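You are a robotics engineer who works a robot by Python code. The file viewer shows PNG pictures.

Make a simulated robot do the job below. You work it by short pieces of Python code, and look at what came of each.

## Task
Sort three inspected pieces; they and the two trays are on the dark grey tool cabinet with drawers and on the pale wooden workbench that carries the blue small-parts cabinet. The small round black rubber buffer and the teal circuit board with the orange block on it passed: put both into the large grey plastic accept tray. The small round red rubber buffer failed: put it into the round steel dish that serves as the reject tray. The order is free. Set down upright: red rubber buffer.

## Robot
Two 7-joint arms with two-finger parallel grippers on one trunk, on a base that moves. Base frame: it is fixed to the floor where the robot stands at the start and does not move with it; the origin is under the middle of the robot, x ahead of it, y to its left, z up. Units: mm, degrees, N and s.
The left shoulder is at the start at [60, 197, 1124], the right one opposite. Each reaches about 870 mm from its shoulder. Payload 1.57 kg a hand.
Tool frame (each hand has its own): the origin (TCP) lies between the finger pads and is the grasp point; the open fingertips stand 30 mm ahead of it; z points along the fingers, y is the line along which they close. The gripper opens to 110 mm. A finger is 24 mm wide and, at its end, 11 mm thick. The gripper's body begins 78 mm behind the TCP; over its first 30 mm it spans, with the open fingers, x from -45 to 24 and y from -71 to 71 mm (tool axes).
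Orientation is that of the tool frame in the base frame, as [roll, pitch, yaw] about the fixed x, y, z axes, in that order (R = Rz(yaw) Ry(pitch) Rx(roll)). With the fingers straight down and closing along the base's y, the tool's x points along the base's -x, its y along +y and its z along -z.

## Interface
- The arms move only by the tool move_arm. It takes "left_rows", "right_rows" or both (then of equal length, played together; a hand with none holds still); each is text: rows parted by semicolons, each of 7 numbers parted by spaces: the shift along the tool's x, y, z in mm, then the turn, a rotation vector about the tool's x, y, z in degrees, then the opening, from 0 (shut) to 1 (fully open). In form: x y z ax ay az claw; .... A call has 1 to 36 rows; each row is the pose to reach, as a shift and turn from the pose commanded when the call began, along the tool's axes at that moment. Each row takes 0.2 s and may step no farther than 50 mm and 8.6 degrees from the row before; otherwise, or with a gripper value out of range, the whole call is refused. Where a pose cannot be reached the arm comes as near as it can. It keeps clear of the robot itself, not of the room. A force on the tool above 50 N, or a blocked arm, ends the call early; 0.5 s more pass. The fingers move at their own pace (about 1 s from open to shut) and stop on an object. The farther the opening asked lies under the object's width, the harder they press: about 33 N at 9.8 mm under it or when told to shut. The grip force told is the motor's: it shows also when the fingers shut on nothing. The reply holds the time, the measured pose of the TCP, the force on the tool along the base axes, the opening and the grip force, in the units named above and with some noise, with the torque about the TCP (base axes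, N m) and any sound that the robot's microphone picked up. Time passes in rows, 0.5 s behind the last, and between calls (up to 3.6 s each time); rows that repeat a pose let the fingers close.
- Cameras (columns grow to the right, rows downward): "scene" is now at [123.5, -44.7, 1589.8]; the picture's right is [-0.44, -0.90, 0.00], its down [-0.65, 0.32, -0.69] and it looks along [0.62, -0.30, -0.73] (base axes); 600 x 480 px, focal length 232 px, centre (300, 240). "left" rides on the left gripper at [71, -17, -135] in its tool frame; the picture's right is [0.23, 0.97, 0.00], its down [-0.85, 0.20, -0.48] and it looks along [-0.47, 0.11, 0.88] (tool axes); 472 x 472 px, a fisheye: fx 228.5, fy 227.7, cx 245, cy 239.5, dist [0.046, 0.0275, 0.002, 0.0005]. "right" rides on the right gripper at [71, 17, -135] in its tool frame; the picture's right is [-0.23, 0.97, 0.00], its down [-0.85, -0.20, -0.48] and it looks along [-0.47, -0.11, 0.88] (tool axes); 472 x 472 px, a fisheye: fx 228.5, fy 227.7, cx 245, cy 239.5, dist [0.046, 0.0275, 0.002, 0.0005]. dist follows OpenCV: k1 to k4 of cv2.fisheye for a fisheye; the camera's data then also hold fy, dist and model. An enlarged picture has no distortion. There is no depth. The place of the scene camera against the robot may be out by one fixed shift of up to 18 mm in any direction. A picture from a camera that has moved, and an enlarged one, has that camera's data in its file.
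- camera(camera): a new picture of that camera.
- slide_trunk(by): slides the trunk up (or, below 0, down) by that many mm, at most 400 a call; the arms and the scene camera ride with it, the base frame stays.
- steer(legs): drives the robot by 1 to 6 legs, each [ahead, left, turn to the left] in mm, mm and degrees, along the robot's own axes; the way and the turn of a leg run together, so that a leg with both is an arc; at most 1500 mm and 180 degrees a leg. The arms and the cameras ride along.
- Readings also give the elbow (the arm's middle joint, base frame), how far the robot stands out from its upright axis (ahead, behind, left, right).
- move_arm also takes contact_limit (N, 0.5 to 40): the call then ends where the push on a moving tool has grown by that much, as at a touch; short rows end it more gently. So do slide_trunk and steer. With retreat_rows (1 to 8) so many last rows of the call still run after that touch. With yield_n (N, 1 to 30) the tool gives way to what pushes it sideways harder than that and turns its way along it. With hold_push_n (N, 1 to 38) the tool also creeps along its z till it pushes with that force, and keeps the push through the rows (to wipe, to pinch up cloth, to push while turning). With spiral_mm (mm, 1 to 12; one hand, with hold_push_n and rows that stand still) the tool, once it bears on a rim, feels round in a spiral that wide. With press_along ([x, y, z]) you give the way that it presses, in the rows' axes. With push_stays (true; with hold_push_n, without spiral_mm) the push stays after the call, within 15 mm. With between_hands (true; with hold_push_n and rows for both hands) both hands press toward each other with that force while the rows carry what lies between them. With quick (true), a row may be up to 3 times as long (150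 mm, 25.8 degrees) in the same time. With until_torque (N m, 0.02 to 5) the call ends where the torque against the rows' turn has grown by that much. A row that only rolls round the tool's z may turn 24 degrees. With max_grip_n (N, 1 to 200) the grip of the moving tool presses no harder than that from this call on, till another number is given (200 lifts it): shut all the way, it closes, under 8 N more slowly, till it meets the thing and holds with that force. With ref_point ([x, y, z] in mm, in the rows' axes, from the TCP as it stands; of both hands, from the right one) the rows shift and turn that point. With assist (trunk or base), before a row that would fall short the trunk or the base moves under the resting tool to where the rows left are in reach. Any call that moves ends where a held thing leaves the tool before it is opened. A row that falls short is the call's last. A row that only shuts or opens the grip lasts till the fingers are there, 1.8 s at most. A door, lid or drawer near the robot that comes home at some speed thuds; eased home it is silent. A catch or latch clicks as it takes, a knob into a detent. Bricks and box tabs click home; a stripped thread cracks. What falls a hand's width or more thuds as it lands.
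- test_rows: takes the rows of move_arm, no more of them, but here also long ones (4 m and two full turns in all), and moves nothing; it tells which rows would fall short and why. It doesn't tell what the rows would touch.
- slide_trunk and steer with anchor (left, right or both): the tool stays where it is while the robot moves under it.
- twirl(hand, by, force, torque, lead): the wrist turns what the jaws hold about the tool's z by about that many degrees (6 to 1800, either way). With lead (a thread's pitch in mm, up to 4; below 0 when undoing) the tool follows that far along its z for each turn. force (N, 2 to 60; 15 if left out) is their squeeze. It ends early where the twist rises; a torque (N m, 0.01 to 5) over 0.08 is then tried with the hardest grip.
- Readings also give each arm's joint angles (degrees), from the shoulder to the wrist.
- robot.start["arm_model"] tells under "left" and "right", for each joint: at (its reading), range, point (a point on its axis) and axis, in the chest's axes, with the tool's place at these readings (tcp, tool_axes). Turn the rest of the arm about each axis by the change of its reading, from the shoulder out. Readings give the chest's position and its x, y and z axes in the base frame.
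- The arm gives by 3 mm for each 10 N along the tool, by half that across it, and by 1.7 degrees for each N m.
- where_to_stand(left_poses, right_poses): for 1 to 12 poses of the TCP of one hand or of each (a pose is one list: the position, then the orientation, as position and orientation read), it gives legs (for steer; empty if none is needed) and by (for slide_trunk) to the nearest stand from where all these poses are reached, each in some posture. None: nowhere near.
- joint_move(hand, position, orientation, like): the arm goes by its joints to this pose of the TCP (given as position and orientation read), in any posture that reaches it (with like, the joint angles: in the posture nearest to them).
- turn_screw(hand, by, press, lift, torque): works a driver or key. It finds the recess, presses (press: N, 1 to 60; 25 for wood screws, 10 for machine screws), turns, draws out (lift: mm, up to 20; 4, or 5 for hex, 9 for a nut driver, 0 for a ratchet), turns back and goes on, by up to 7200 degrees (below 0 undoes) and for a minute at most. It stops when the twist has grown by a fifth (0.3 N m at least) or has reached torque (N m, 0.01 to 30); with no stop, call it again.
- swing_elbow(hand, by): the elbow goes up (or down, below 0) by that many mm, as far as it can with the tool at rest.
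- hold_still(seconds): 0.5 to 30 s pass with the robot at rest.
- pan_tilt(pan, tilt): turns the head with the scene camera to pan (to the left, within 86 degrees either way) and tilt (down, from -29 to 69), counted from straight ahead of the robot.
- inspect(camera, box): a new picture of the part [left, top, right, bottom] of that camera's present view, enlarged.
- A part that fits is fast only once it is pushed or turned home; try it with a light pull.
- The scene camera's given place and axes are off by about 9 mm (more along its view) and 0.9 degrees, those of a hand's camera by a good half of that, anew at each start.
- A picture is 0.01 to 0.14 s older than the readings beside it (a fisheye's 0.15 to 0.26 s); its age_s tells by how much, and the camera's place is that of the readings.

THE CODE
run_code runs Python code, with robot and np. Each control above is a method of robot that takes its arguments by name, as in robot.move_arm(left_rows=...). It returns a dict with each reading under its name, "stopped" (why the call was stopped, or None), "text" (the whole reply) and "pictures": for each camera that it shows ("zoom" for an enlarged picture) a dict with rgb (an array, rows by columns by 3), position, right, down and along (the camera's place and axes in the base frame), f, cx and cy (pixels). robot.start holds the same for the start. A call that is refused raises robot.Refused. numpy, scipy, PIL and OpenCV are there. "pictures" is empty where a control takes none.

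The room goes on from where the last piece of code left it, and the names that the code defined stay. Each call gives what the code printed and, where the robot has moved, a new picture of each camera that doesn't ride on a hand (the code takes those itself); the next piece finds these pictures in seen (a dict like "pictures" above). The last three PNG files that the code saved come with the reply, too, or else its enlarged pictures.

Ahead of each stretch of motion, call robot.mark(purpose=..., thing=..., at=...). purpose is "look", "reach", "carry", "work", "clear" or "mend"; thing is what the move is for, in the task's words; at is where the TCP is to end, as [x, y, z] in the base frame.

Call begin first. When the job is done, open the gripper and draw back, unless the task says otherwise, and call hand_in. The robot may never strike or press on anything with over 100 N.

Request:
begin()

```text
The code runs in /workdir/runs/start0.
clock: 0.0
left_position: [421.3, 154.5, 991.5]
left_orientation: [179.9, 0.0, 180.0]
left_wrist_force: [0.2, 0.5, 0.4]
left_wrist_torque: [-0.01, -0.02, -0.01]
left_width: 110.2
left_finger_force: 0.1
left_joint angles: [-9.8, 14.0, -3.6, 118.0, 1.2, 48.0, 5.5]
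left_elbow: [167.3, 183.7, 1417.1]
right_position: [358.6, -129.8, 1045.1]
right_orientation: [179.9, -0.1, 180.0]
right_wrist_force: [1.0, -0.3, 0.2]
right_wrist_torque: [-0.02, -0.02, -0.01]
right_width: 110.0
right_finger_force: 0.1
right_joint angles: [-8.6, -1.2, 4.1, 125.7, 0.1, 55.5, 12.7]
right_elbow: [85.9, -189.1, 1435.7]
trunk travel left (down, up): [-619.0, 371.0]
robot x, y, heading: [4.1, -1.6, -0.0]
stands out: [469.0, 289.0, 275.0, 273.0]
chest position: [1.7, -0.4, 1122.9]
chest axes: [[1.0, 0.0, -0.0016], [0.0, 1.0, 0.0], [0.0016, 0.0, 1.0]]
head pan, tilt: [-26.2, 46.4]
at 0 s; pictures: scene
```

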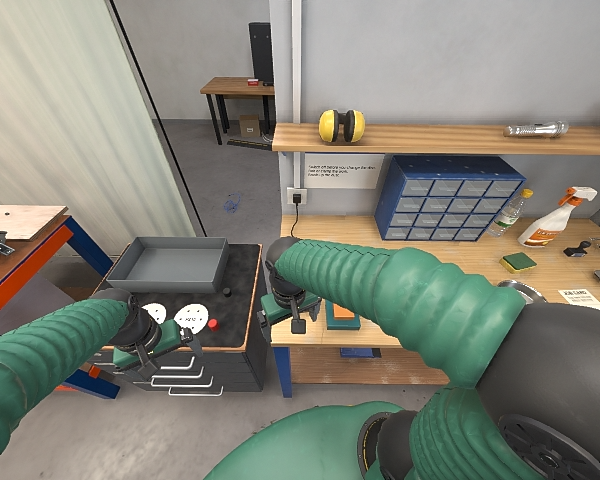

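```python
from PIL import Image
import json
s=robot.start
print({k:v for k,v in s.items() if k not in ('pictures','text')})
print({k:(v if k!='rgb' else v.shape) for k,v in s['pictures']['scene'].items()})
def save(p,name,scale=1):
    im=Image.fromarray(p['rgb'])
    if scale!=1: im=im.resize((int(im.width*scale),int(im.height*scale)),Image.LANCZOS)
    im.save(name)
z1=robot.inspect(camera='scene',box=[90,220,290,380])['pictures']['zoom'];save(z1,'a.png')
z2=robot.inspect(camera='scene',box=[270,220,470,380])['pictures']['zoom'];save(z2,'b.png')
z3=robot.inspect(camera='scene',box=[440,180,600,340])['pictures']['zoom'];save(z3,'c.png')
print({k:(v if k!='rgb' else v.shape) for k,v in z1.items()})
```

```text
{'stopped': None, 'clock': 0.0, 'left_position': [421.3, 154.5, 991.5], 'left_orientation': [179.9, 0.0, 180.0], 'left_wrist_force': [0.2, 0.5, 0.4], 'left_wrist_torque': [-0.01, -0.02, -0.01], 'left_width': 110.2, 'left_finger_force': 0.1, 'left_joint angles': [-9.8, 14.0, -3.6, 118.0, 1.2, 48.0, 5.5], 'left_elbow': [167.3, 183.7, 1417.1], 'right_position': [358.6, -129.8, 1045.1], 'right_orientation': [179.9, -0.1, 180.0], 'right_wrist_force': [1.0, -0.3, 0.2], 'right_wrist_torque': [-0.02, -0.02, -0.01], 'right_width': 110.0, 'right_finger_force': 0.1, 'right_joint angles': [-8.6, -1.2, 4.1, 125.7, 0.1, 55.5, 12.7], 'right_elbow': [85.9, -189.1, 1435.7], 'trunk travel left (down, up)': [-619.0, 371.0], 'robot x, y, heading': [4.1, -1.6, -0.0], 'stands out': [469.0, 289.0, 275.0, 273.0], 'chest position': [1.7, -0.4, 1122.9], 'chest axes': [[1.0, 0.0, -0.0016], [0.0, 1.0, 0.0], [0.0016, 0.0, 1.0]], 'head pan, tilt': [-26.2, 46.4], 'arm_model': {'left': {'at': [-9.85, 14.04, -3.62, 118.0, 1.18, 47.96, 5.54], 'range': [[-129.0, 129.0], [-18.0, 155.0], [-147.0, 147.0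], [2.0, 147.0], [-164.0, 164.0], [-115.0, 115.0], [-172.0, 172.0]], 'point': [[58.4, 197.2, -98.9], [58.2, 197.2, 1.1], [80.4, 193.3, 91.5], [166.3, 180.6, 294.0], [263.1, 170.5, 254.2], [418.9, 155.4, 113.7], [419.1, 155.4, 43.7]], 'axis': [[-0.0016, 0.0, 1.0], [0.1711, 0.9853, 0.0003], [-0.2375, 0.0415, -0.9705], [0.1103, 0.9938, 0.0155], [-0.7407, 0.0718, 0.668], [0.0966, 0.9953, 0.0001], [-0.0023, 0.0001, 1.0]], 'slides': [False, False, False, False, False, False, False], 'tcp': [419.5, 155.4, -129.3], 'tool_axes': [[-1.0, 0.0, -0.0023], [0.0, 1.0, -0.0001], [0.0023, -0.0001, -1.0]]}, 'right': {'at': [-8.57, -1.24, 4.13, 125.73, 0.09, 55.48, 12.65], 'range': [[-129.0, 129.0], [-18.0, 155.0], [-147.0, 147.0], [2.0, 147.0], [-164.0, 164.0], [-115.0, 115.0], [-172.0, 172.0]], 'point': [[58.4, -197.2, -98.9], [58.2, -197.2, 1.1], [56.1, -197.5, 94.2], [85.7, -190.4, 312.4], [184.9, -168.1, 285.8], [354.3, -130.1, 166.9], [354.5, -130.2, 96.9]], 'axis': [[0.0016, 0.0, -1.0], [-0.149, 0.9888, -0.0002], [-0.0231, -0.0032, 0.9997], [-0.2199, 0.9755, -0.0019], [0.8052, 0.1804, -0.565], [-0.219, 0.9757, -0.0006], [0.0022, -0.0001, -1.0]], 'slides': [False, False, False, False, False, False, False], 'tcp': [354.9, -130.2, -76.1], 'tool_axes': [[-1.0, 0.0, -0.0022], [0.0, 1.0, -0.0001], [0.0022, -0.0001, -1.0]]}}}
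{'position': array([ 123.5,  -44.7, 1589.8]), 'right': array([-4.409e-01, -8.975e-01,  7.000e-04]), 'down': array([-0.6512,  0.3194, -0.6884]), 'along': array([ 0.6177, -0.304 , -0.7253]), 'f': 232.3, 'cx': 300.0, 'cy': 240.0, 'age_s': 0.032, 'rgb': (480, 600, 3)}
{'position': array([ 123.5,  -44.7, 1589.8]), 'right': array([-4.409e-01, -8.975e-01,  7.000e-04]), 'down': array([-0.6512,  0.3194, -0.6884]), 'along': array([ 0.6177, -0.304 , -0.7253]), 'f': 697.0, 'cx': 630.0, 'cy': 60.0, 'age_s': 0.032, 'rgb': (480, 600, 3)}
at 0 s; pictures: a.png, b.png, c.png
```

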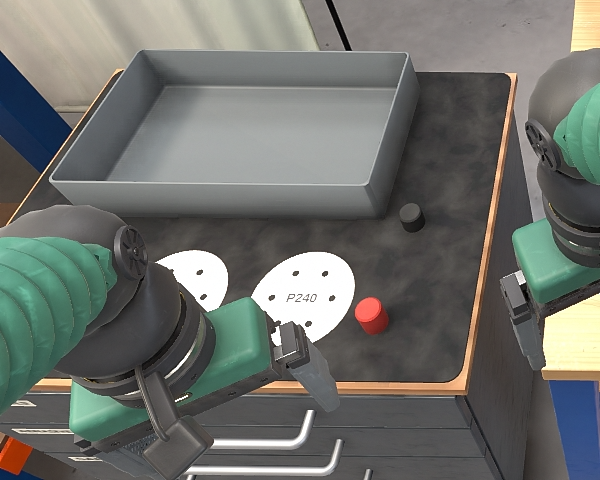

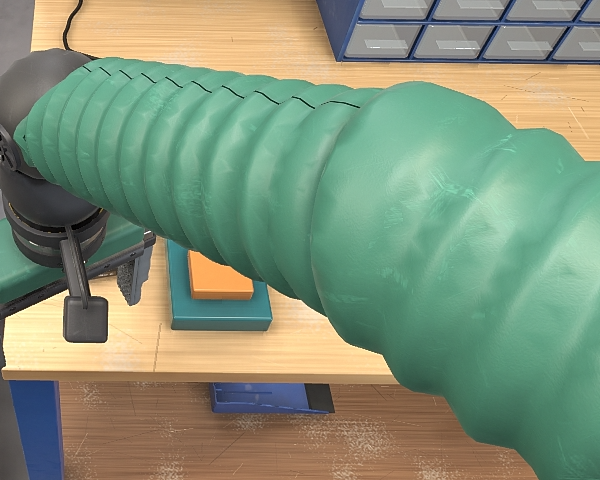

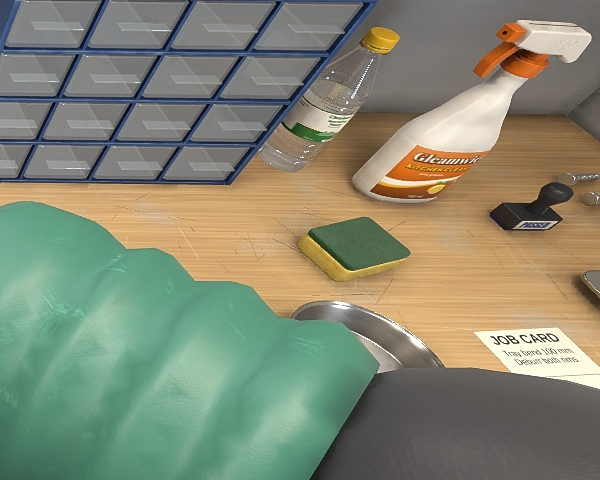

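```python
L0=robot.camera(camera='left')['pictures']['left'];R0=robot.camera(camera='right')['pictures']['right']
S0=robot.camera(camera='scene')['pictures']['scene']
save(L0,'a.png',2);save(R0,'b.png',2);save(S0,'c.png',2)
for p in (L0,R0): print({k:(v if k!='rgb' else v.shape) for k,v in p.items()})
```

```text
{'position': array([ 351.1,  140.1, 1127.2]), 'right': array([-0.2274,  0.9738,  0.0011]), 'down': array([0.8558, 0.1993, 0.4773]), 'along': array([ 0.4646,  0.1094, -0.8787]), 'f': 228.5, 'cx': 245.0, 'cy': 239.5, 'fy': 227.7, 'dist': array([0.046 , 0.0275, 0.002 , 0.0005]), 'model': 'fisheye', 'age_s': 0.222, 'rgb': (472, 472, 3)}
{'position': array([ 286.8, -111.8, 1180.3]), 'right': array([ 2.257e-01,  9.742e-01, -8.000e-04]), 'down': array([ 0.8558, -0.1979,  0.4779]), 'along': array([ 0.4655, -0.1086, -0.8784]), 'f': 228.5, 'cx': 245.0, 'cy': 239.5, 'fy': 227.7, 'dist': array([0.046 , 0.0275, 0.002 , 0.0005]), 'model': 'fisheye', 'age_s': 0.233, 'rgb': (472, 472, 3)}
at 0 s; pictures: a.png, b.png, c.png
```

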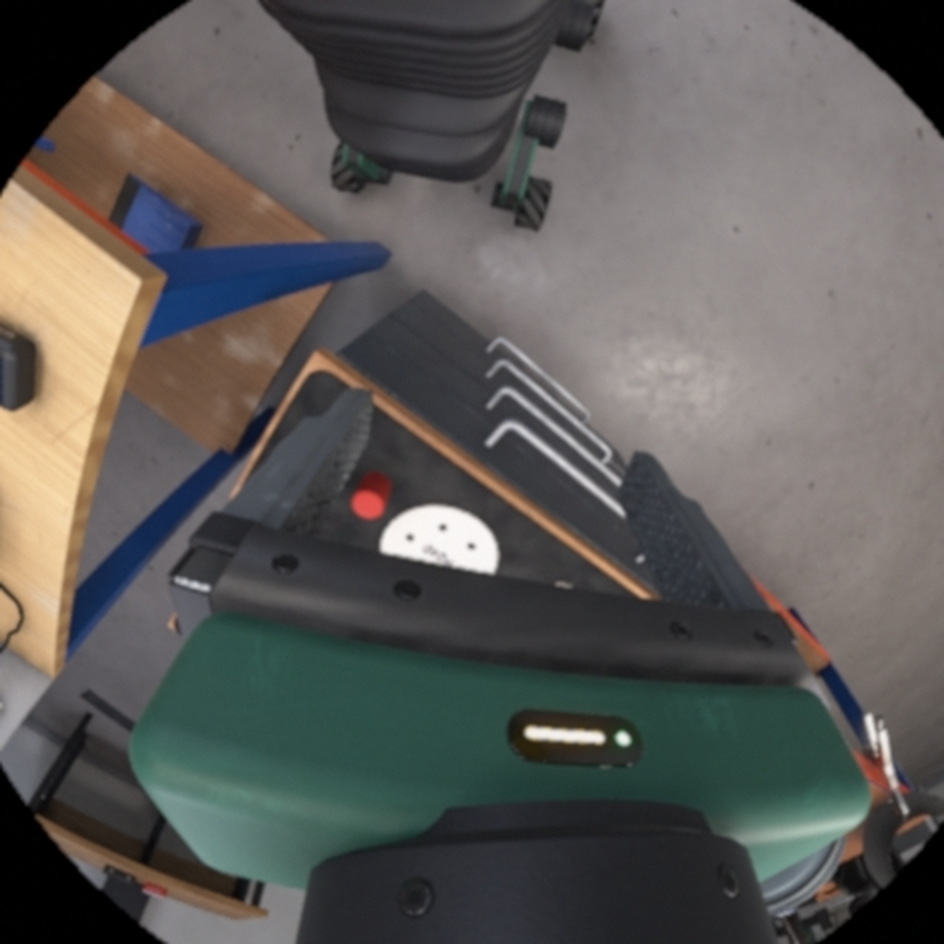

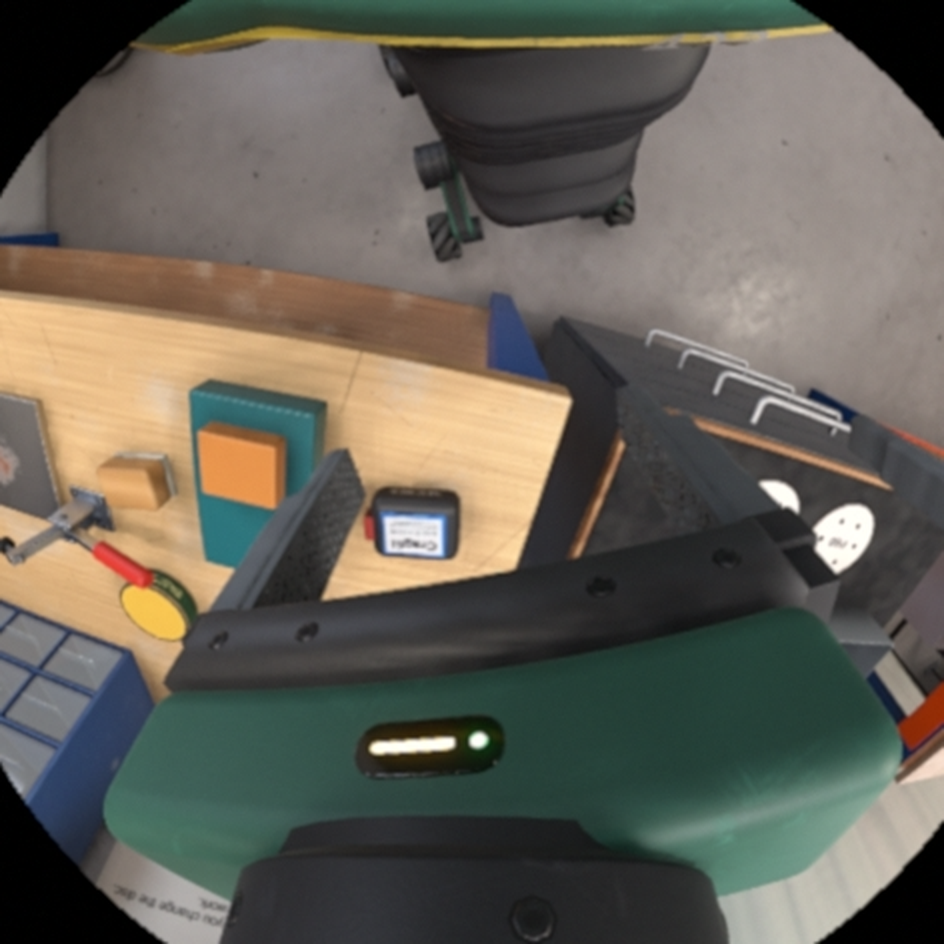

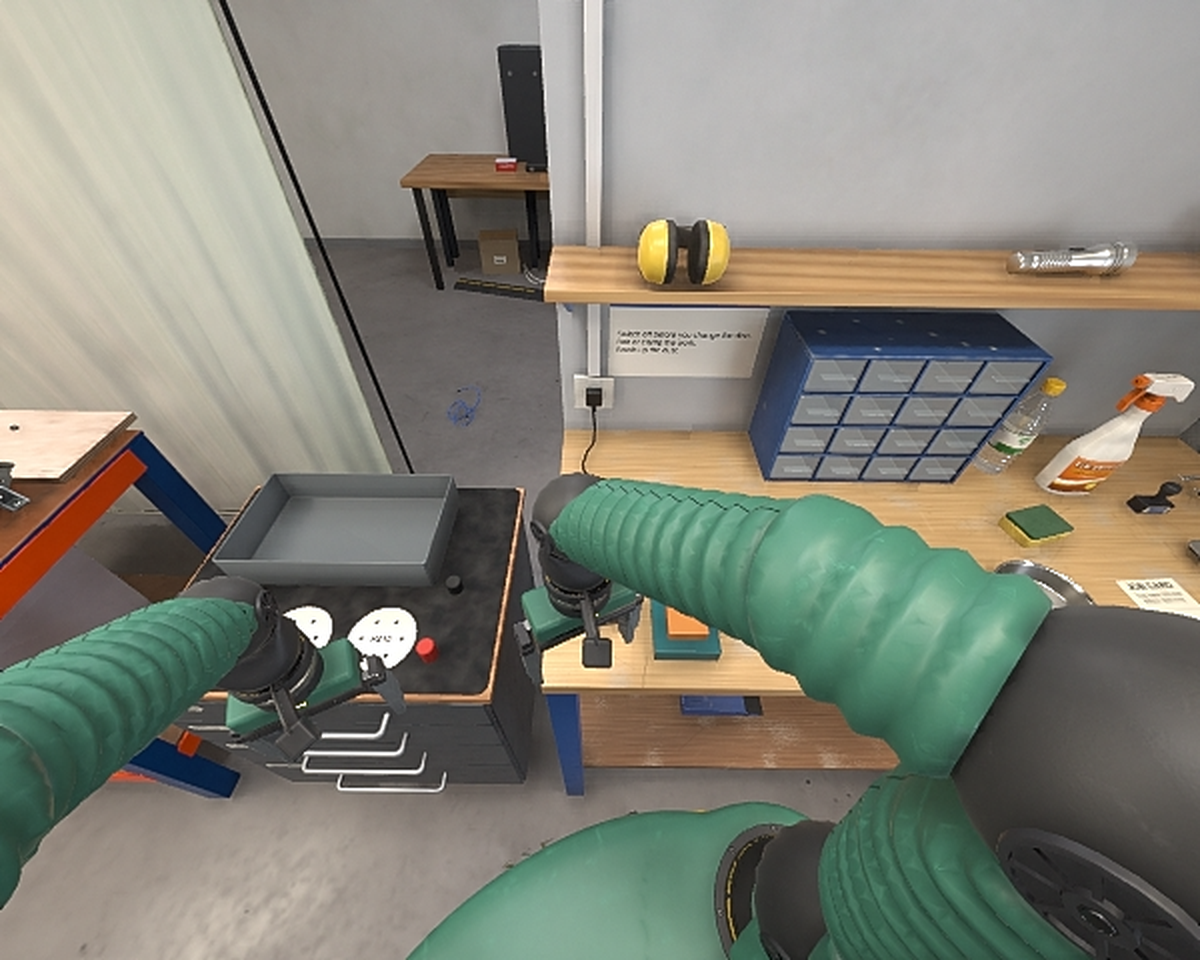

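```python
import cv2
from scipy.spatial.transform import Rotation as Rot
np.set_printoptions(precision=1,suppress=True)
def ray(p,u,v):
    if p.get('model')=='fisheye':
        K=np.array([[p['f'],0,p['cx']],[0,p['fy'],p['cy']],[0,0,1.]])
        x=(u-p['cx'])/p['f'];y=(v-p['cy'])/p['fy'];td=np.hypot(x,y);k=p['dist'];t=td
        for i in range(30):
            f=t*(1+k[0]*t**2+k[1]*t**4+k[2]*t**6+k[3]*t**8)-td
            t-=f/(1+3*k[0]*t**2+5*k[1]*t**4+7*k[2]*t**6+9*k[3]*t**8)
        c=np.array([np.sin(t)*x/max(td,1e-9),np.sin(t)*y/max(td,1e-9),np.cos(t)])
    else:
        c=np.array([(u-p['cx'])/p['f'],(v-p['cy'])/p.get('fy',p['f']),1.])
    d=c[0]*np.array(p['right'])+c[1]*np.array(p['down'])+c[2]*np.array(p['along'])
    return np.array(p['position'],float),d/np.linalg.norm(d)
def proj(p,P):
    d=np.array(P,float)-p['position'];c=np.array([d@p['right'],d@p['down'],d@p['along']])
    if p.get('model')=='fisheye':
        r=np.hypot(c[0],c[1]);t=np.arctan2(r,c[2]);k=p['dist']
        td=t*(1+k[0]*t**2+k[1]*t**4+k[2]*t**6+k[3]*t**8)
        return np.array([p['cx']+p['f']*td*c[0]/r,p['cy']+p['fy']*td*c[1]/r])
    return np.array([p['cx']+p['f']*c[0]/c[2],p['cy']+p.get('fy',p['f'])*c[1]/c[2]])
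def atz(p,u,v,z):
    o,d=ray(p,u,v);return o+d*(z-o[2])/d[2]
def tri(*obs):
    A=np.zeros((3,3));b=np.zeros(3);rs=[ray(*o) for o in obs]
    for o,d in rs:
        M=np.eye(3)-np.outer(d,d);A+=M;b+=M@o
    P=np.linalg.solve(A,b)
    return P,[round(float(np.linalg.norm(np.cross(P-o,d))),1) for o,d in rs]
print('bench corner',tri((z2,2,370),(L0,83,137.5),(R0,285.5,199)))
print('bench corner hands',tri((L0,83,137.5),(R0,285.5,199)))
print('cab corner',tri((z1,467,391),(L0,160,175.5)))
print('red top',tri((z1,368,309),(L0,184,252)))
print('board near-left top',tri((z2,173,318),(R0,162,210)))
print('board near-right top',tri((z2,272,319),(R0,95.5,195)))
print('orange near-left',tri((z2,192,291),(R0,138.5,222)))
zl=robot.inspect(camera='left',box=[140,160,280,300])['pictures']['zoom'];save(zl,'a.png',1.5)
zr=robot.inspect(camera='right',box=[60,160,200,300])['pictures']['zoom'];save(zr,'b.png',1.5)
z4=robot.inspect(camera='scene',box=[170,270,270,350])['pictures']['zoom'];save(z4,'c.png',1.5)
for p in (zl,zr,z4): print({k:(v if k!='rgb' else v.shape) for k,v in p.items()})
```

```text
bench corner (array([403.4, -77.1, 841.2]), [3.2, 5.3, 6.5])
bench corner hands (array([403.5, -74.8, 843.6]), [5.6, 5.6])
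cab corner (array([471. ,   3. , 707.9]), [2.5, 2.5])
red top (array([587.8,  79.7, 773.7]), [1.4, 1.4])
board near-left top (array([ 373.9, -267.7,  849.7]), [5.5, 5.5])
board near-right top (array([ 314.4, -348.3,  884.8]), [3.8, 3.8])
orange near-left (array([ 366.8, -280.1,  910.9]), [3.0, 3.0])
{'position': array([ 351.1,  140.1, 1127.2]), 'right': array([-0.2,  1. ,  0. ]), 'down': array([0.9, 0.2, 0.5]), 'along': array([ 0.5,  0.1, -0.9]), 'f': 700.2, 'cx': 357.3, 'cy': 269.6, 'age_s': 0.222, 'rgb': (472, 472, 3)}
{'position': array([ 286.8, -111.8, 1180.3]), 'right': array([ 0.2,  1. , -0. ]), 'down': array([ 0.9, -0.2,  0.5]), 'along': array([ 0.5, -0.1, -0.9]), 'f': 569.3, 'cx': 585.1, 'cy': 267.7, 'age_s': 0.233, 'rgb': (472, 472, 3)}
{'position': array([ 123.5,  -44.7, 1589.8]), 'right': array([-0.4, -0.9,  0. ]), 'down': array([-0.7,  0.3, -0.7]), 'along': array([ 0.6, -0.3, -0.7]), 'f': 1394.0, 'cx': 780.0, 'cy': -180.0, 'age_s': 0.032, 'rgb': (480, 600, 3)}
at 0 s; pictures: a.png, b.png, c.png
```

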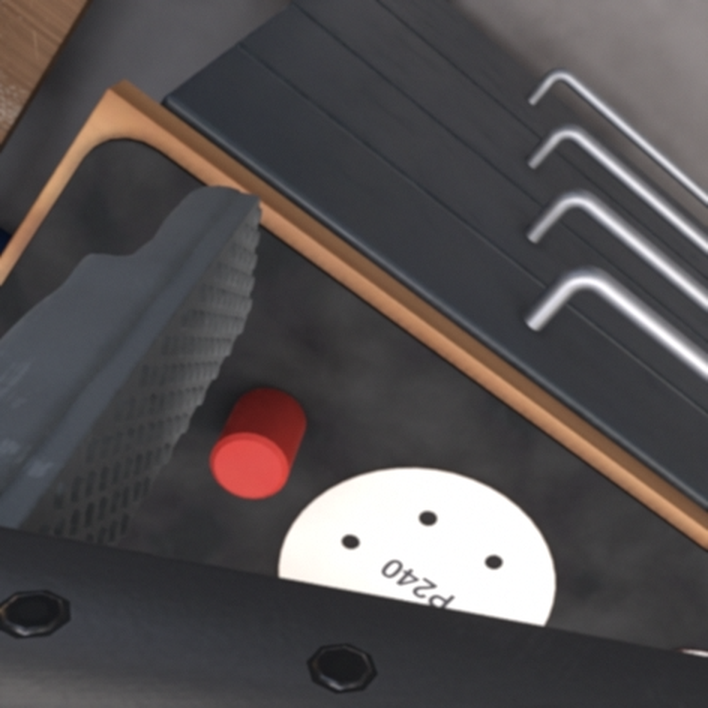

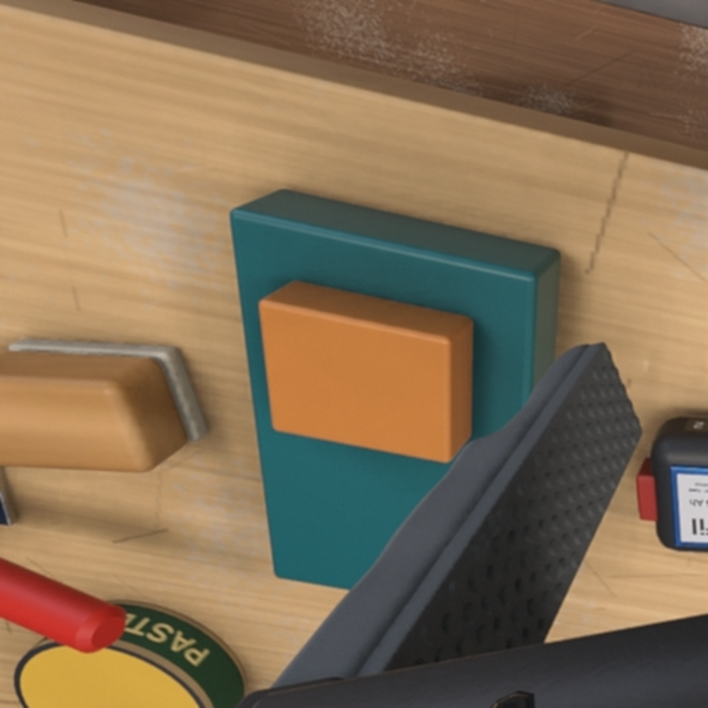

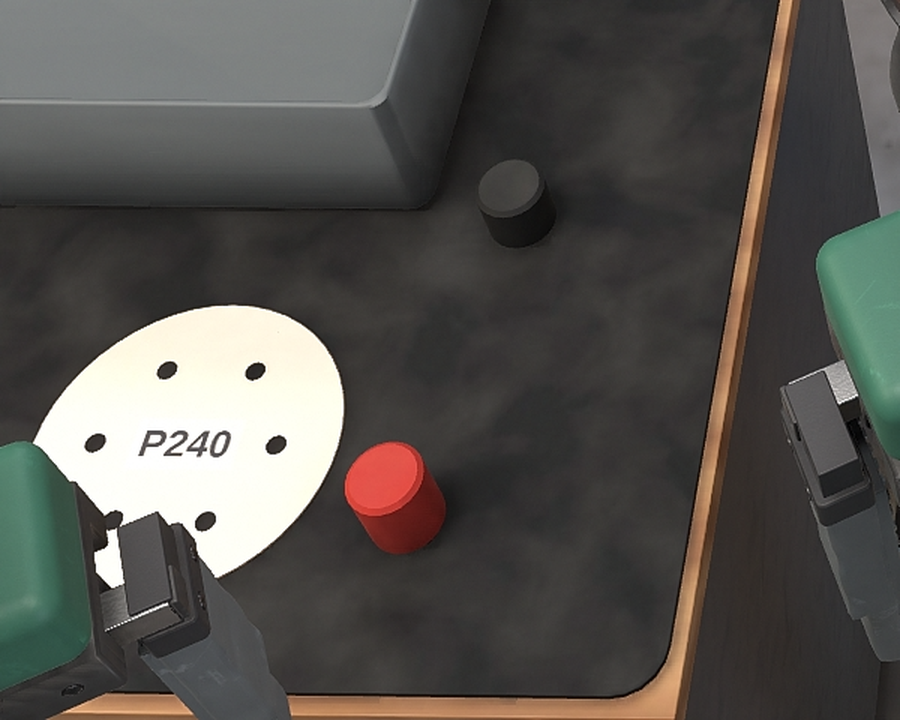

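```python
def o(p,u,v,s=1.5): return (p,(u+.5)/s-.5,(v+.5)/s-.5)
print('hole1',tri(o(zl,350,541),o(z4,276,445)))
print('hole2',tri(o(zl,428,518),o(z4,205,521)))
print('hole3',tri(o(zl,493,562),o(z4,113,520)))
print('red top',tri(o(zl,250,465),o(z4,385,478)))
print('cab corner',tri(o(zl,109,90),o(z4,675,716)))
print('board NL top',tri((z2,173,318),o(zr,537,277)))
print('board NR top',tri((z2,272,319),o(zr,231,211)))
print('board NL bot',tri((z2,172,330),o(zr,560,251)))
print('board NR bot',tri((z2,267,331),o(zr,284,189)))
print('or NL top',tri((z2,192,291),o(zr,452,338)))
print('or NR top',tri((z2,254,292),o(zr,260,302)))
for zc in (720,735,750):
    print('zc',zc)
    print(' red base',atz(*o(z4,409,519),zc),' top',atz(*o(z4,385,478),zc+40))
    print(' black base',atz(*o(z4,523,219),zc),' top',atz(*o(z4,512,188),zc+30))
    print(' cab corners',[atz(z1,u,v,zc) for u,v in((467,391),(517,73),(116,69))])
    print(' tray bottom NR',atz(z1,383,218,zc))
    for h in (60,80,100): print(' tray rim',h,[atz(z1,u,v,zc+h) for u,v in((368,185),(410,52),(140,50),(49,181))])
for zb in (840,850,860):
    print('bench',zb,[atz(z2,u,v,zb) for u,v in((2,370),(390,376))],'dish',[atz(z3,u,v,zb+25) for u,v in((291,318),(325,301),(390,322),(444,367))])
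```

```text
hole1 (array([637.9, 122.1, 745.1]), [1.2, 1.2])
hole2 (array([616.3, 153.5, 747.1]), [1.3, 1.3])
hole3 (array([629. , 185.4, 753.5]), [0.9, 0.9])
red top (array([588. ,  79.7, 773.5]), [1.9, 1.9])
cab corner (array([468.2,   3.7, 722.9]), [1.8, 1.8])
board NL top (array([ 362.2, -258.2,  880.2]), [4.0, 4.0])
board NR top (array([ 313.7, -346.9,  888.5]), [4.1, 4.1])
board NL bot (array([ 363.2, -261.6,  844.5]), [4.3, 4.3])
board NR bot (array([ 314. , -348.3,  856.4]), [4.3, 4.3])
or NL top (array([ 366.8, -279.2,  914.3]), [4.0, 4.0])
or NR top (array([ 340.2, -337.6,  910.4]), [5.1, 5.1])
zc 720
 red base [593.7  81.7 720. ]  top [593.5  81.1 760. ]
 black base [714.2   2.9 720. ]  top [711.9   1.7 750. ]
 cab corners [array([463.7,   2.9, 720. ]), array([ 921.2, -224.4,  720. ]), array([1229.8,  383.8,  720. ])]
 tray bottom NR [741.4  40.6 720. ]
 tray rim 60 [array([759.4,  41.8, 780. ]), array([986. , -72.2, 780. ]), array([1183.4,  319.9,  780. ]), array([959. , 433.8, 780. ])]
 tray rim 80 [array([743.6,  39.6, 800. ]), array([964.7, -71.5, 800. ]), array([1157.2,  310.9,  800. ]), array([938.3, 422. , 800. ])]
 tray rim 100 [array([727.9,  37.5, 820. ]), array([943.4, -70.9, 820. ]), array([1131. ,  301.9,  820. ]), array([917.7, 410.2, 820. ])]
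zc 735
 red base [585.6  79.6 735. ]  top [585.   78.8 775. ]
 black base [704.   2. 735.]  top [701.4   0.9 765. ]
 cab corners [array([457.8,   2.1, 735. ]), array([ 907.4, -221.3,  735. ]), array([1210.7,  376.5,  735. ])]
 tray bottom NR [730.8  39.1 735. ]
 tray rim 60 [array([747.6,  40.2, 795. ]), array([970. , -71.7, 795. ]), array([1163.7,  313.2,  795. ]), array([943.5, 425. , 795. ])]
 tray rim 80 [array([731.9,  38. , 815. ]), array([948.7, -71. , 815. ]), array([1137.6,  304.2,  815. ]), array([922.8, 413.2, 815. ])]
 tray rim 100 [array([716.2,  35.9, 835. ]), array([927.4, -70.3, 835. ]), array([1111.4,  295.2,  835. ]), array([902.2, 401.3, 835. ])]
zc 750
 red base [577.5  77.4 750. ]  top [576.5  76.5 790. ]
 black base [693.8   1.2 750. ]  top [690.9   0.1 780. ]
 cab corners [array([451.9,   1.2, 750. ]), array([ 893.7, -218.2,  750. ]), array([1191.6,  369.1,  750. ])]
 tray bottom NR [720.1  37.7 750. ]
 tray rim 60 [array([735.8,  38.6, 810. ]), array([954.1, -71.2, 810. ]), array([1144.1,  306.4,  810. ]), array([928. , 416.1, 810. ])]
 tray rim 80 [array([720.1,  36.4, 830. ]), array([932.8, -70.5, 830. ]), array([1117.9,  297.4,  830. ]), array([907.4, 404.3, 830. ])]
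 tray rim 100 [array([704.4,  34.3, 850. ]), array([911.5, -69.8, 850. ]), array([1091.8,  288.4,  850. ]), array([886.7, 392.5, 850. ])]
bench 840 [array([402.4, -80. , 840. ]), array([ 219.4, -439.1,  840. ])] dish [array([ 220.2, -888. ,  865. ]), array([ 217.3, -949.1,  865. ]), array([ 164.2, -989.5,  865. ]), array([ 101.5, -982.4,  865. ])]
bench 850 [array([398.7, -79.6, 850. ]), array([ 218.2, -433.8,  850. ])] dish [array([ 218.9, -876.4,  875. ]), array([ 216. , -936.6,  875. ]), array([ 163.6, -976.5,  875. ]), array([ 101.8, -969.5,  875. ])]
bench 860 [array([395. , -79.1, 860. ]), array([ 216.9, -428.6,  860. ])] dish [array([ 217.6, -864.7,  885. ]), array([ 214.8, -924.1,  885. ]), array([ 163.1, -963.5,  885. ]), array([ 102.1, -956.5,  885. ])]
at 0 s; pictures: none, as the robot has not moved
```

```python
TH=np.radians(-26.5);A=np.array([np.cos(TH),np.sin(TH),0]);Lf=np.array([-np.sin(TH),np.cos(TH),0]);Z=np.array([0,0,1.])
def F(P): P=np.array(P,float);return np.array([P@A,P@Lf,P[2]])
def B(a,l,z): return a*A+l*Lf+z*Z
print('wheels',atz(*o(L0,533,228,2),60),atz(*o(L0,347,192,2),60),atz(*o(R0,445,260,2),60),atz(*o(R0,620,225,2),60))
print('left table leg foot',F(atz(*o(S0,232,797,2),0)),F(atz(*o(S0,240,775,2),0)))
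for z in (700,800,900): print('left table corner',z,F(atz(*o(S0,140,430,2),z)),F(atz(*o(S0,0,555,2),z)))
print('bench leg foot',F(atz(*o(S0,567,795,2),0)),F(atz(*o(L0,390,255,2),0)))
print('cab foot',F(atz(*o(S0,525,782,2),0)),F(atz(*o(L0,425,290,2),0)))
print('handle',F(tri((z1,303,443),o(zl,580,278))[0]),F(tri((z1,332,469),o(zl,575,199))[0]))
for z in (870,875,880):
  print('board',z,[F(atz(*o(zr,u,v),z)) for u,v in((537,277),(231,211),(275,575))])
for z in (895,900,905,910):
  print('orange',z,[F(atz(*o(zr,u,v),z)) for u,v in((452,338),(260,302),(273,429),(449,462))])
for z in (840,845,850):
  print('board bot',z,[F(atz(*o(zr,u,v),z)) for u,v in((560,251),(284,189))])
za=robot.inspect(camera='scene',box=[0,180,160,420])['pictures']['zoom'];save(za,'a.png',1.5)
zb=robot.inspect(camera='right',box=[0,130,140,330])['pictures']['zoom'];save(zb,'b.png',1.5)
zc=robot.inspect(camera='scene',box=[305,280,385,344])['pictures']['zoom'];save(zc,'c.png',1.5)
```

```text
wheels [280.7 220.5  60. ] [ 281.9 -200.    60. ] [ 285.3 -221.6   60. ] [286.7 197.9  60. ]
left table leg foot [ 382.9 1070.8    0. ] [ 437.1 1077.2    0. ]
left table corner 700 [1171. 1375.  700.] [ 730.9 1392.7  700. ]
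left table corner 800 [1054.  1222.2  800. ] [ 663.4 1237.9  800. ]
left table corner 900 [ 937.1 1069.3  900. ] [ 595.9 1083.1  900. ]
bench leg foot [393.4 111.8   0. ] [406.8 103.1   0. ]
cab foot [424.5 236.2   0. ] [423.1 221.7   0. ]
handle [383.8 423.6 632.9] [382.3 424.2 510.8]
board 870 [array([448.3, -72.8, 870. ]), array([ 448.5, -183.9,  870. ]), array([ 625.5, -184.5,  870. ])]
board 875 [array([446. , -71.2, 875. ]), array([ 446.2, -180.5,  875. ]), array([ 620.3, -181.1,  875. ])]
board 880 [array([443.8, -69.5, 880. ]), array([ 443.9, -177. ,  880. ]), array([ 615.2, -177.7,  880. ])]
orange 895 [array([468.1, -93.8, 895. ]), array([ 469.6, -160.7,  895. ]), array([ 523.9, -161.2,  895. ]), array([523.5, -94.9, 895. ])]
orange 900 [array([465.2, -91.7, 900. ]), array([ 466.7, -157.4,  900. ]), array([ 520.1, -157.9,  900. ]), array([519.7, -92.8, 900. ])]
orange 905 [array([462.4, -89.5, 905. ]), array([ 463.9, -154. ,  905. ]), array([ 516.3, -154.6,  905. ]), array([515.9, -90.6, 905. ])]
orange 910 [array([459.6, -87.4, 910. ]), array([ 461. , -150.7,  910. ]), array([ 512.5, -151.3,  910. ]), array([512.1, -88.5, 910. ])]
board bot 840 [array([448.3, -73.8, 840. ]), array([ 447.9, -182.7,  840. ])]
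board bot 845 [array([446.2, -72.3, 845. ]), array([ 445.8, -179.6,  845. ])]
board bot 850 [array([444.1, -70.8, 850. ]), array([ 443.7, -176.5,  850. ])]
at 0 s; pictures: a.png, b.png, c.png
```

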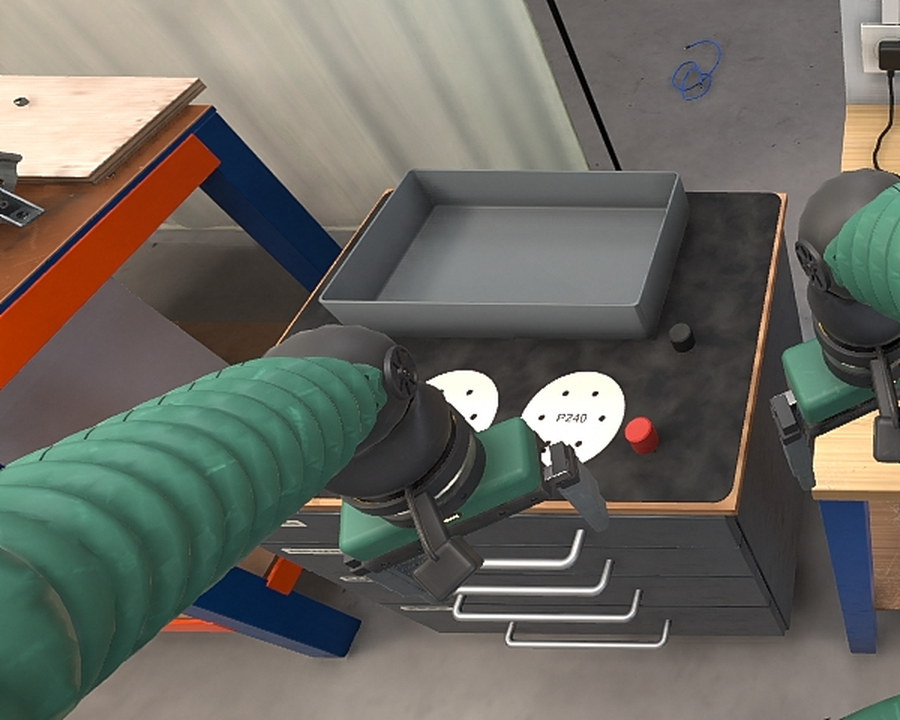

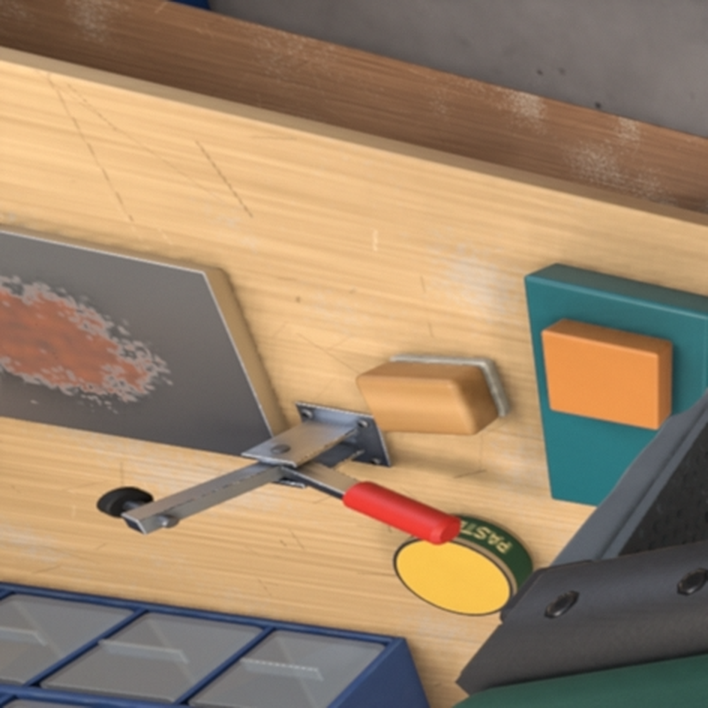

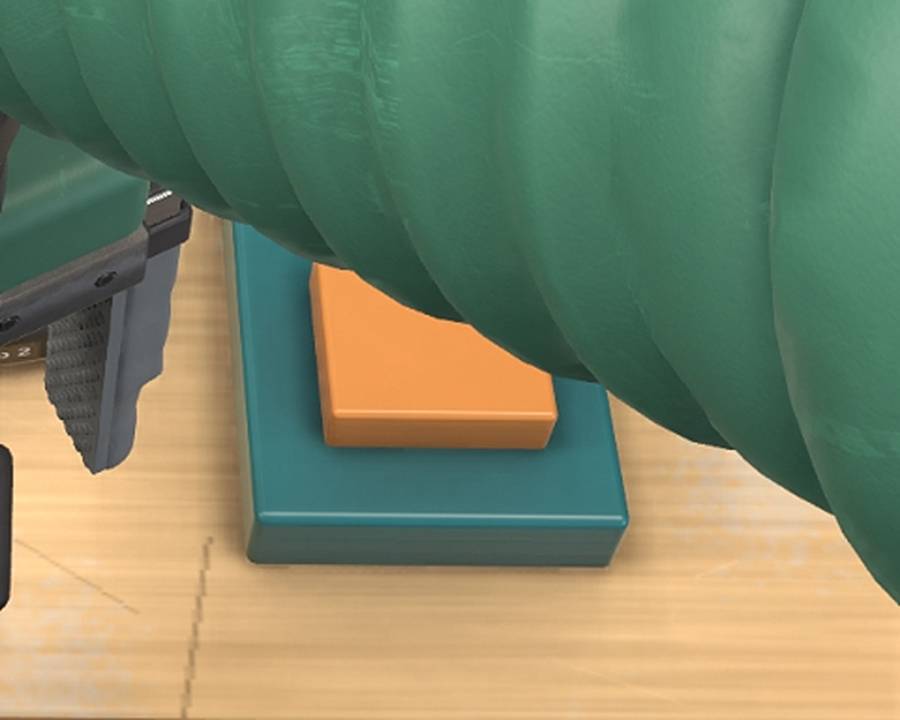

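```python
from scipy.spatial.transform import Slerp
from scipy.interpolate import CubicSpline
st=dict(robot.start)
def upd(r):
    st.update({k:v for k,v in r.items() if k not in('pictures',)});return r
def pose(h): return np.array(st[h+'_position'],float),Rot.from_euler('xyz',st[h+'_orientation'],degrees=True)
def ori(tilt=0,yaw=0):
    t=np.radians(tilt);z=-Z*np.cos(t)+A*np.sin(t);y=Lf;x=np.cross(y,z)
    return Rot.from_euler('z',yaw,degrees=True)*Rot.from_matrix(np.c_[x,y,z])
def dense(pts,r=40):
    pts=[np.array(p,float) for p in pts];out=[pts[0]]
    for i in range(1,len(pts)-1):
        a,b,c=pts[i-1],pts[i],pts[i+1]
        la,lc=np.linalg.norm(a-b),np.linalg.norm(c-b)
        p=b+(a-b)/la*min(r,la*.5);q=b+(c-b)/lc*min(r,lc*.5)
        for t in np.linspace(0,1,15): out.append((1-t)**2*p+2*t*(1-t)*b+t*t*q)
    out.append(pts[-1]);out=np.array(out)
    s=np.r_[0,np.cumsum(np.linalg.norm(np.diff(out,axis=0),axis=1)+1e-9)]
    return out,s
def plan(h,pts,R1=None,c0=None,c1=None,step=32,n=None,r=40,rspan=(0,1),cspan=(0,1),start=None):
    p0,R0_=start if start is not None else pose(h);R1=R0_ if R1 is None else R1
    if c1 is None: c1=c0
    P,s=dense([p0]+list(pts),r);ang=np.degrees((R0_.inv()*R1).magnitude())
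    if n is None: n=int(max(3,np.ceil(s[-1]*1.35/step),np.ceil(ang*1.35/6/(rspan[1]-rspan[0]))))
    tt=np.linspace(0,1,401);v=np.minimum(1,np.minimum(tt,1-tt)/.25);u=np.cumsum(v);u=(u-u[0])/(u[-1]-u[0])
    sl=Slerp([0,1],Rot.concatenate([R0_,R1]));W=[]
    for i in range(1,n+1):
        f=float(np.interp(i/n,tt,u));p=np.array([np.interp(f*s[-1],s,P[:,k]) for k in range(3)])
        fr=np.clip((f-rspan[0])/(rspan[1]-rspan[0]),0,1);fc=np.clip((f-cspan[0])/(cspan[1]-cspan[0]),0,1)
        W.append((p,sl(fr),c0+(c1-c0)*fc))
    return W
def rows(h,W):
    p0,R0_=pose(h);out=[]
    for p,R,c in W:
        d=R0_.inv().apply(p-p0);rv=(R0_.inv()*R).as_rotvec(degrees=True)
        out.append(' '.join('%.2f'%x for x in (*d,*rv))+' %.3f'%c)
    return ';'.join(out)
def show(h='right'):
    print('t',st['clock'],'stopped',st['stopped'],'pos',st[h+'_position'],'F',F(st[h+'_position']),'ori',st[h+'_orientation'],'force',st[h+'_wrist_force'],'tq',st[h+'_wrist_torque'],'w',st[h+'_width'],'grip',st[h+'_finger_force'],'q',st[h+'_joint angles'])
def go(h,W,**k):
    r=upd(robot.move_arm(**{h+'_rows':rows(h,W)},**k));show(h);return r
def cam(c): return robot.camera(camera=c)['pictures'][c]
def zoom(c,box): return robot.inspect(camera=c,box=[int(b) for b in box])['pictures']['zoom']
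Rg=ori(15);zg=Rg.apply([0,0,1])
G=B(490,-121,915)
pre=G-65*zg
W=plan('right',[pre-35*zg,pre],Rg,1.0,0.88)
print(len(W));t=robot.test_rows(right_rows=rows('right',W));print(t['text'])
```

```text
10
every row is in reach
at 0 s; pictures: scene
```

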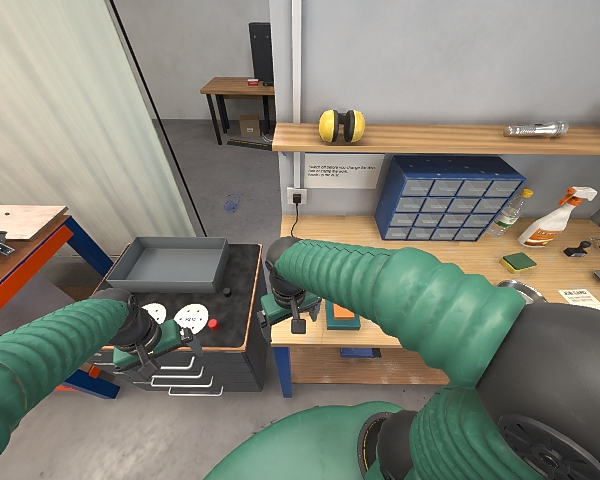

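```python
robot.mark(purpose='reach',thing='teal circuit board with the orange block',at=G.round(0).tolist())
go('right',W)
R1=cam('right');save(R1,'a.png',2)
zr1=zoom('right',[150,150,340,340]);save(zr1,'b.png',2)
```

```text
t 3.1 stopped None pos [368.6, -322.0, 979.8] F [ 473.5 -123.7  979.8] ori [179.9, 14.9, 153.7] force [0.1, 0.4, -0.3] tq [0.0, -0.01, -0.03] w 97.0 grip 0.0 q [7.9, 1.9, -13.1, 138.9, -2.1, 24.3, 7.1]
at 3 s; pictures: scene, a.png, b.png
```

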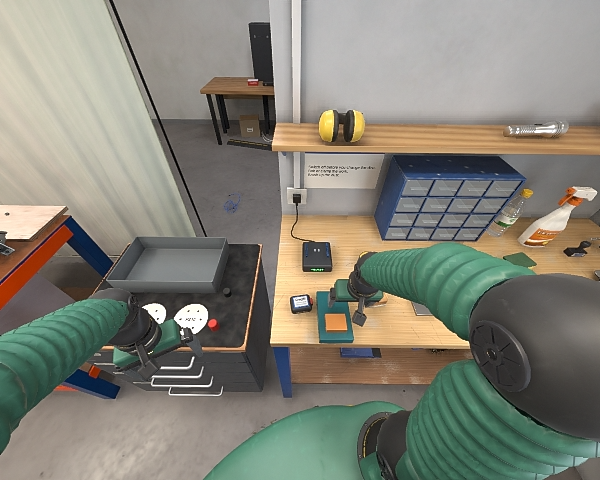

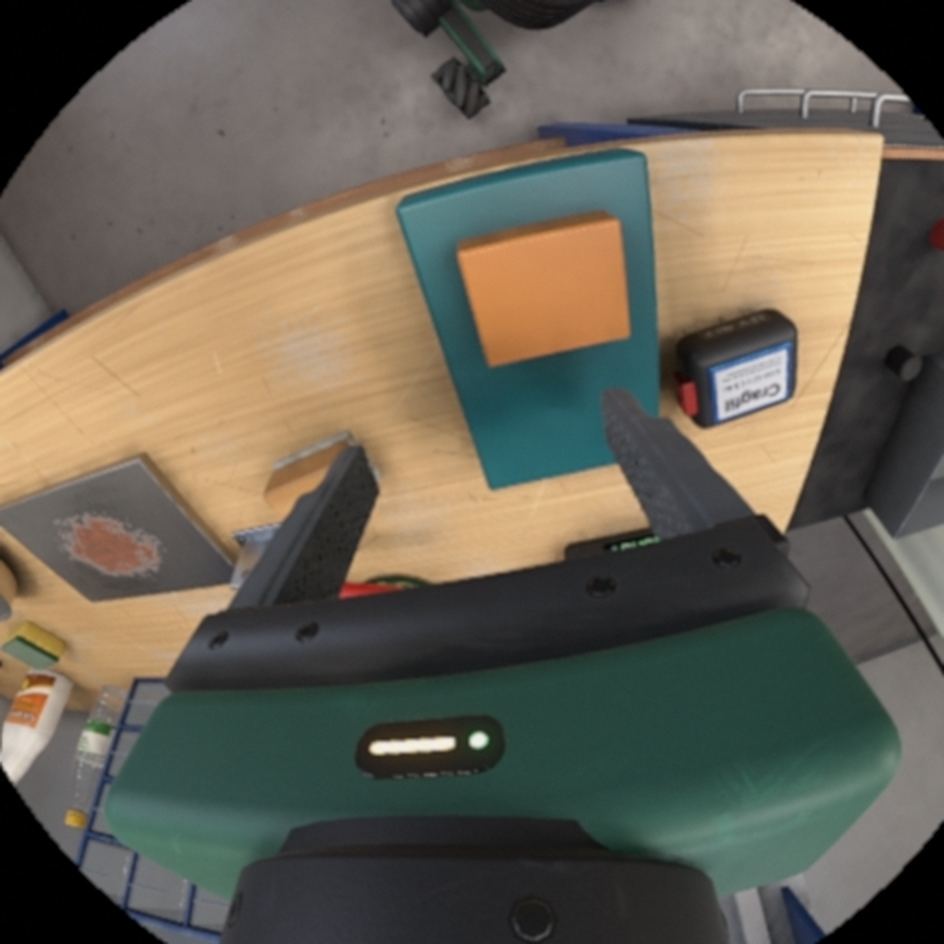

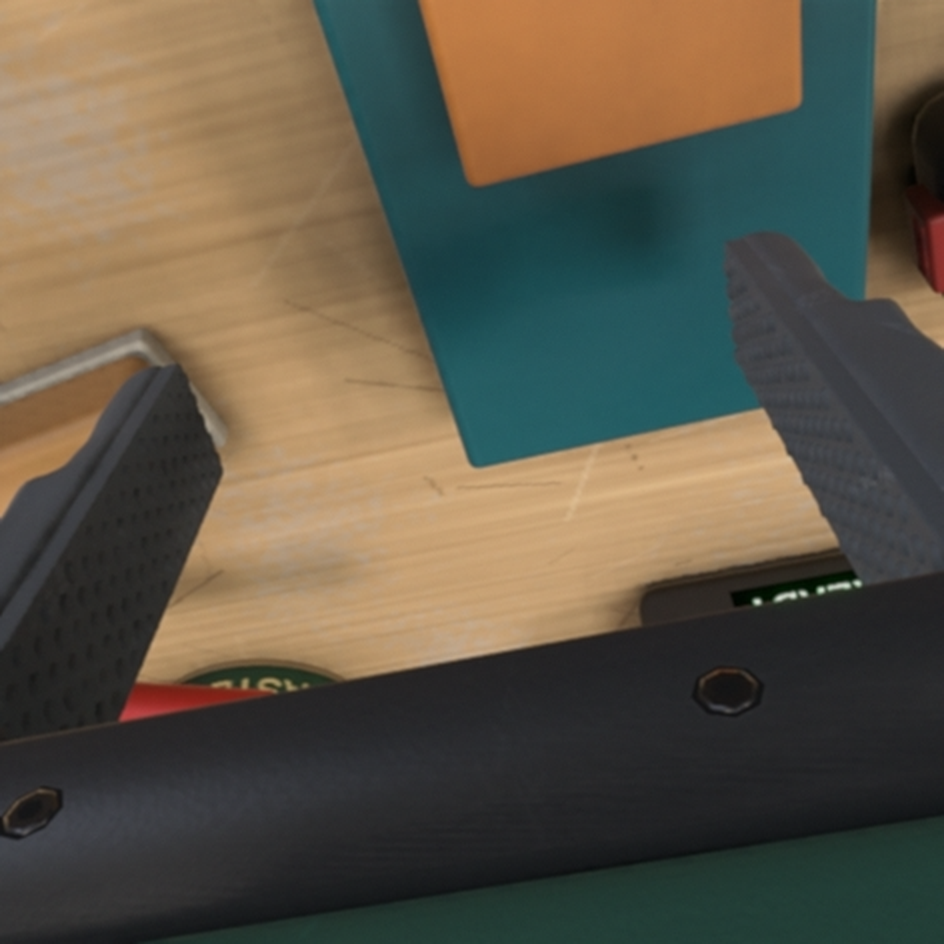

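```python
print(st['text'])
S1=cam('scene')
zs1=zoom('scene',[290,280,380,352]);save(zs1,'a.png',1.5)
zr1=zoom('right',[180,65,350,250]);save(zr1,'b.png',2)
zs1b=zoom('scene',[170,270,270,350]);save(zs1b,'c.png',1.5)
```

```text
clock: 3.1
left_position: [421.2, 154.0, 991.7]
left_orientation: [179.9, 0.0, 180.0]
left_wrist_force: [-0.6, 0.5, 0.5]
left_wrist_torque: [-0.01, -0.01, 0.02]
left_width: 110.2
left_finger_force: 0.1
left_joint angles: [-9.8, 14.1, -3.6, 117.9, 1.2, 48.0, 5.5]
left_elbow: [168.9, 182.4, 1415.9]
right_position: [368.6, -322.0, 979.8]
right_orientation: [179.9, 14.9, 153.7]
right_wrist_force: [0.1, 0.4, -0.3]
right_wrist_torque: [0.0, -0.01, -0.03]
right_width: 97.0
right_finger_force: 0.0
right_joint angles: [7.9, 1.9, -13.1, 138.9, -2.1, 24.3, 7.1]
right_elbow: [103.0, -211.2, 1433.0]
right joints allow a turn about the tool's z of: [160.0, -180.0]
trunk travel left (down, up): [-619.0, 371.0]
robot x, y, heading: [4.1, -1.6, -0.0]
stands out: [469.0, 290.0, 274.0, 384.0]
chest position: [1.6, -0.9, 1122.9]
chest axes: [[1.0, 0.0, -0.0015], [0.0, 1.0, 0.0005], [0.0015, -0.0005, 1.0]]
head pan, tilt: [-26.2, 46.4]
at 3 s; pictures: a.png, b.png, c.png
```

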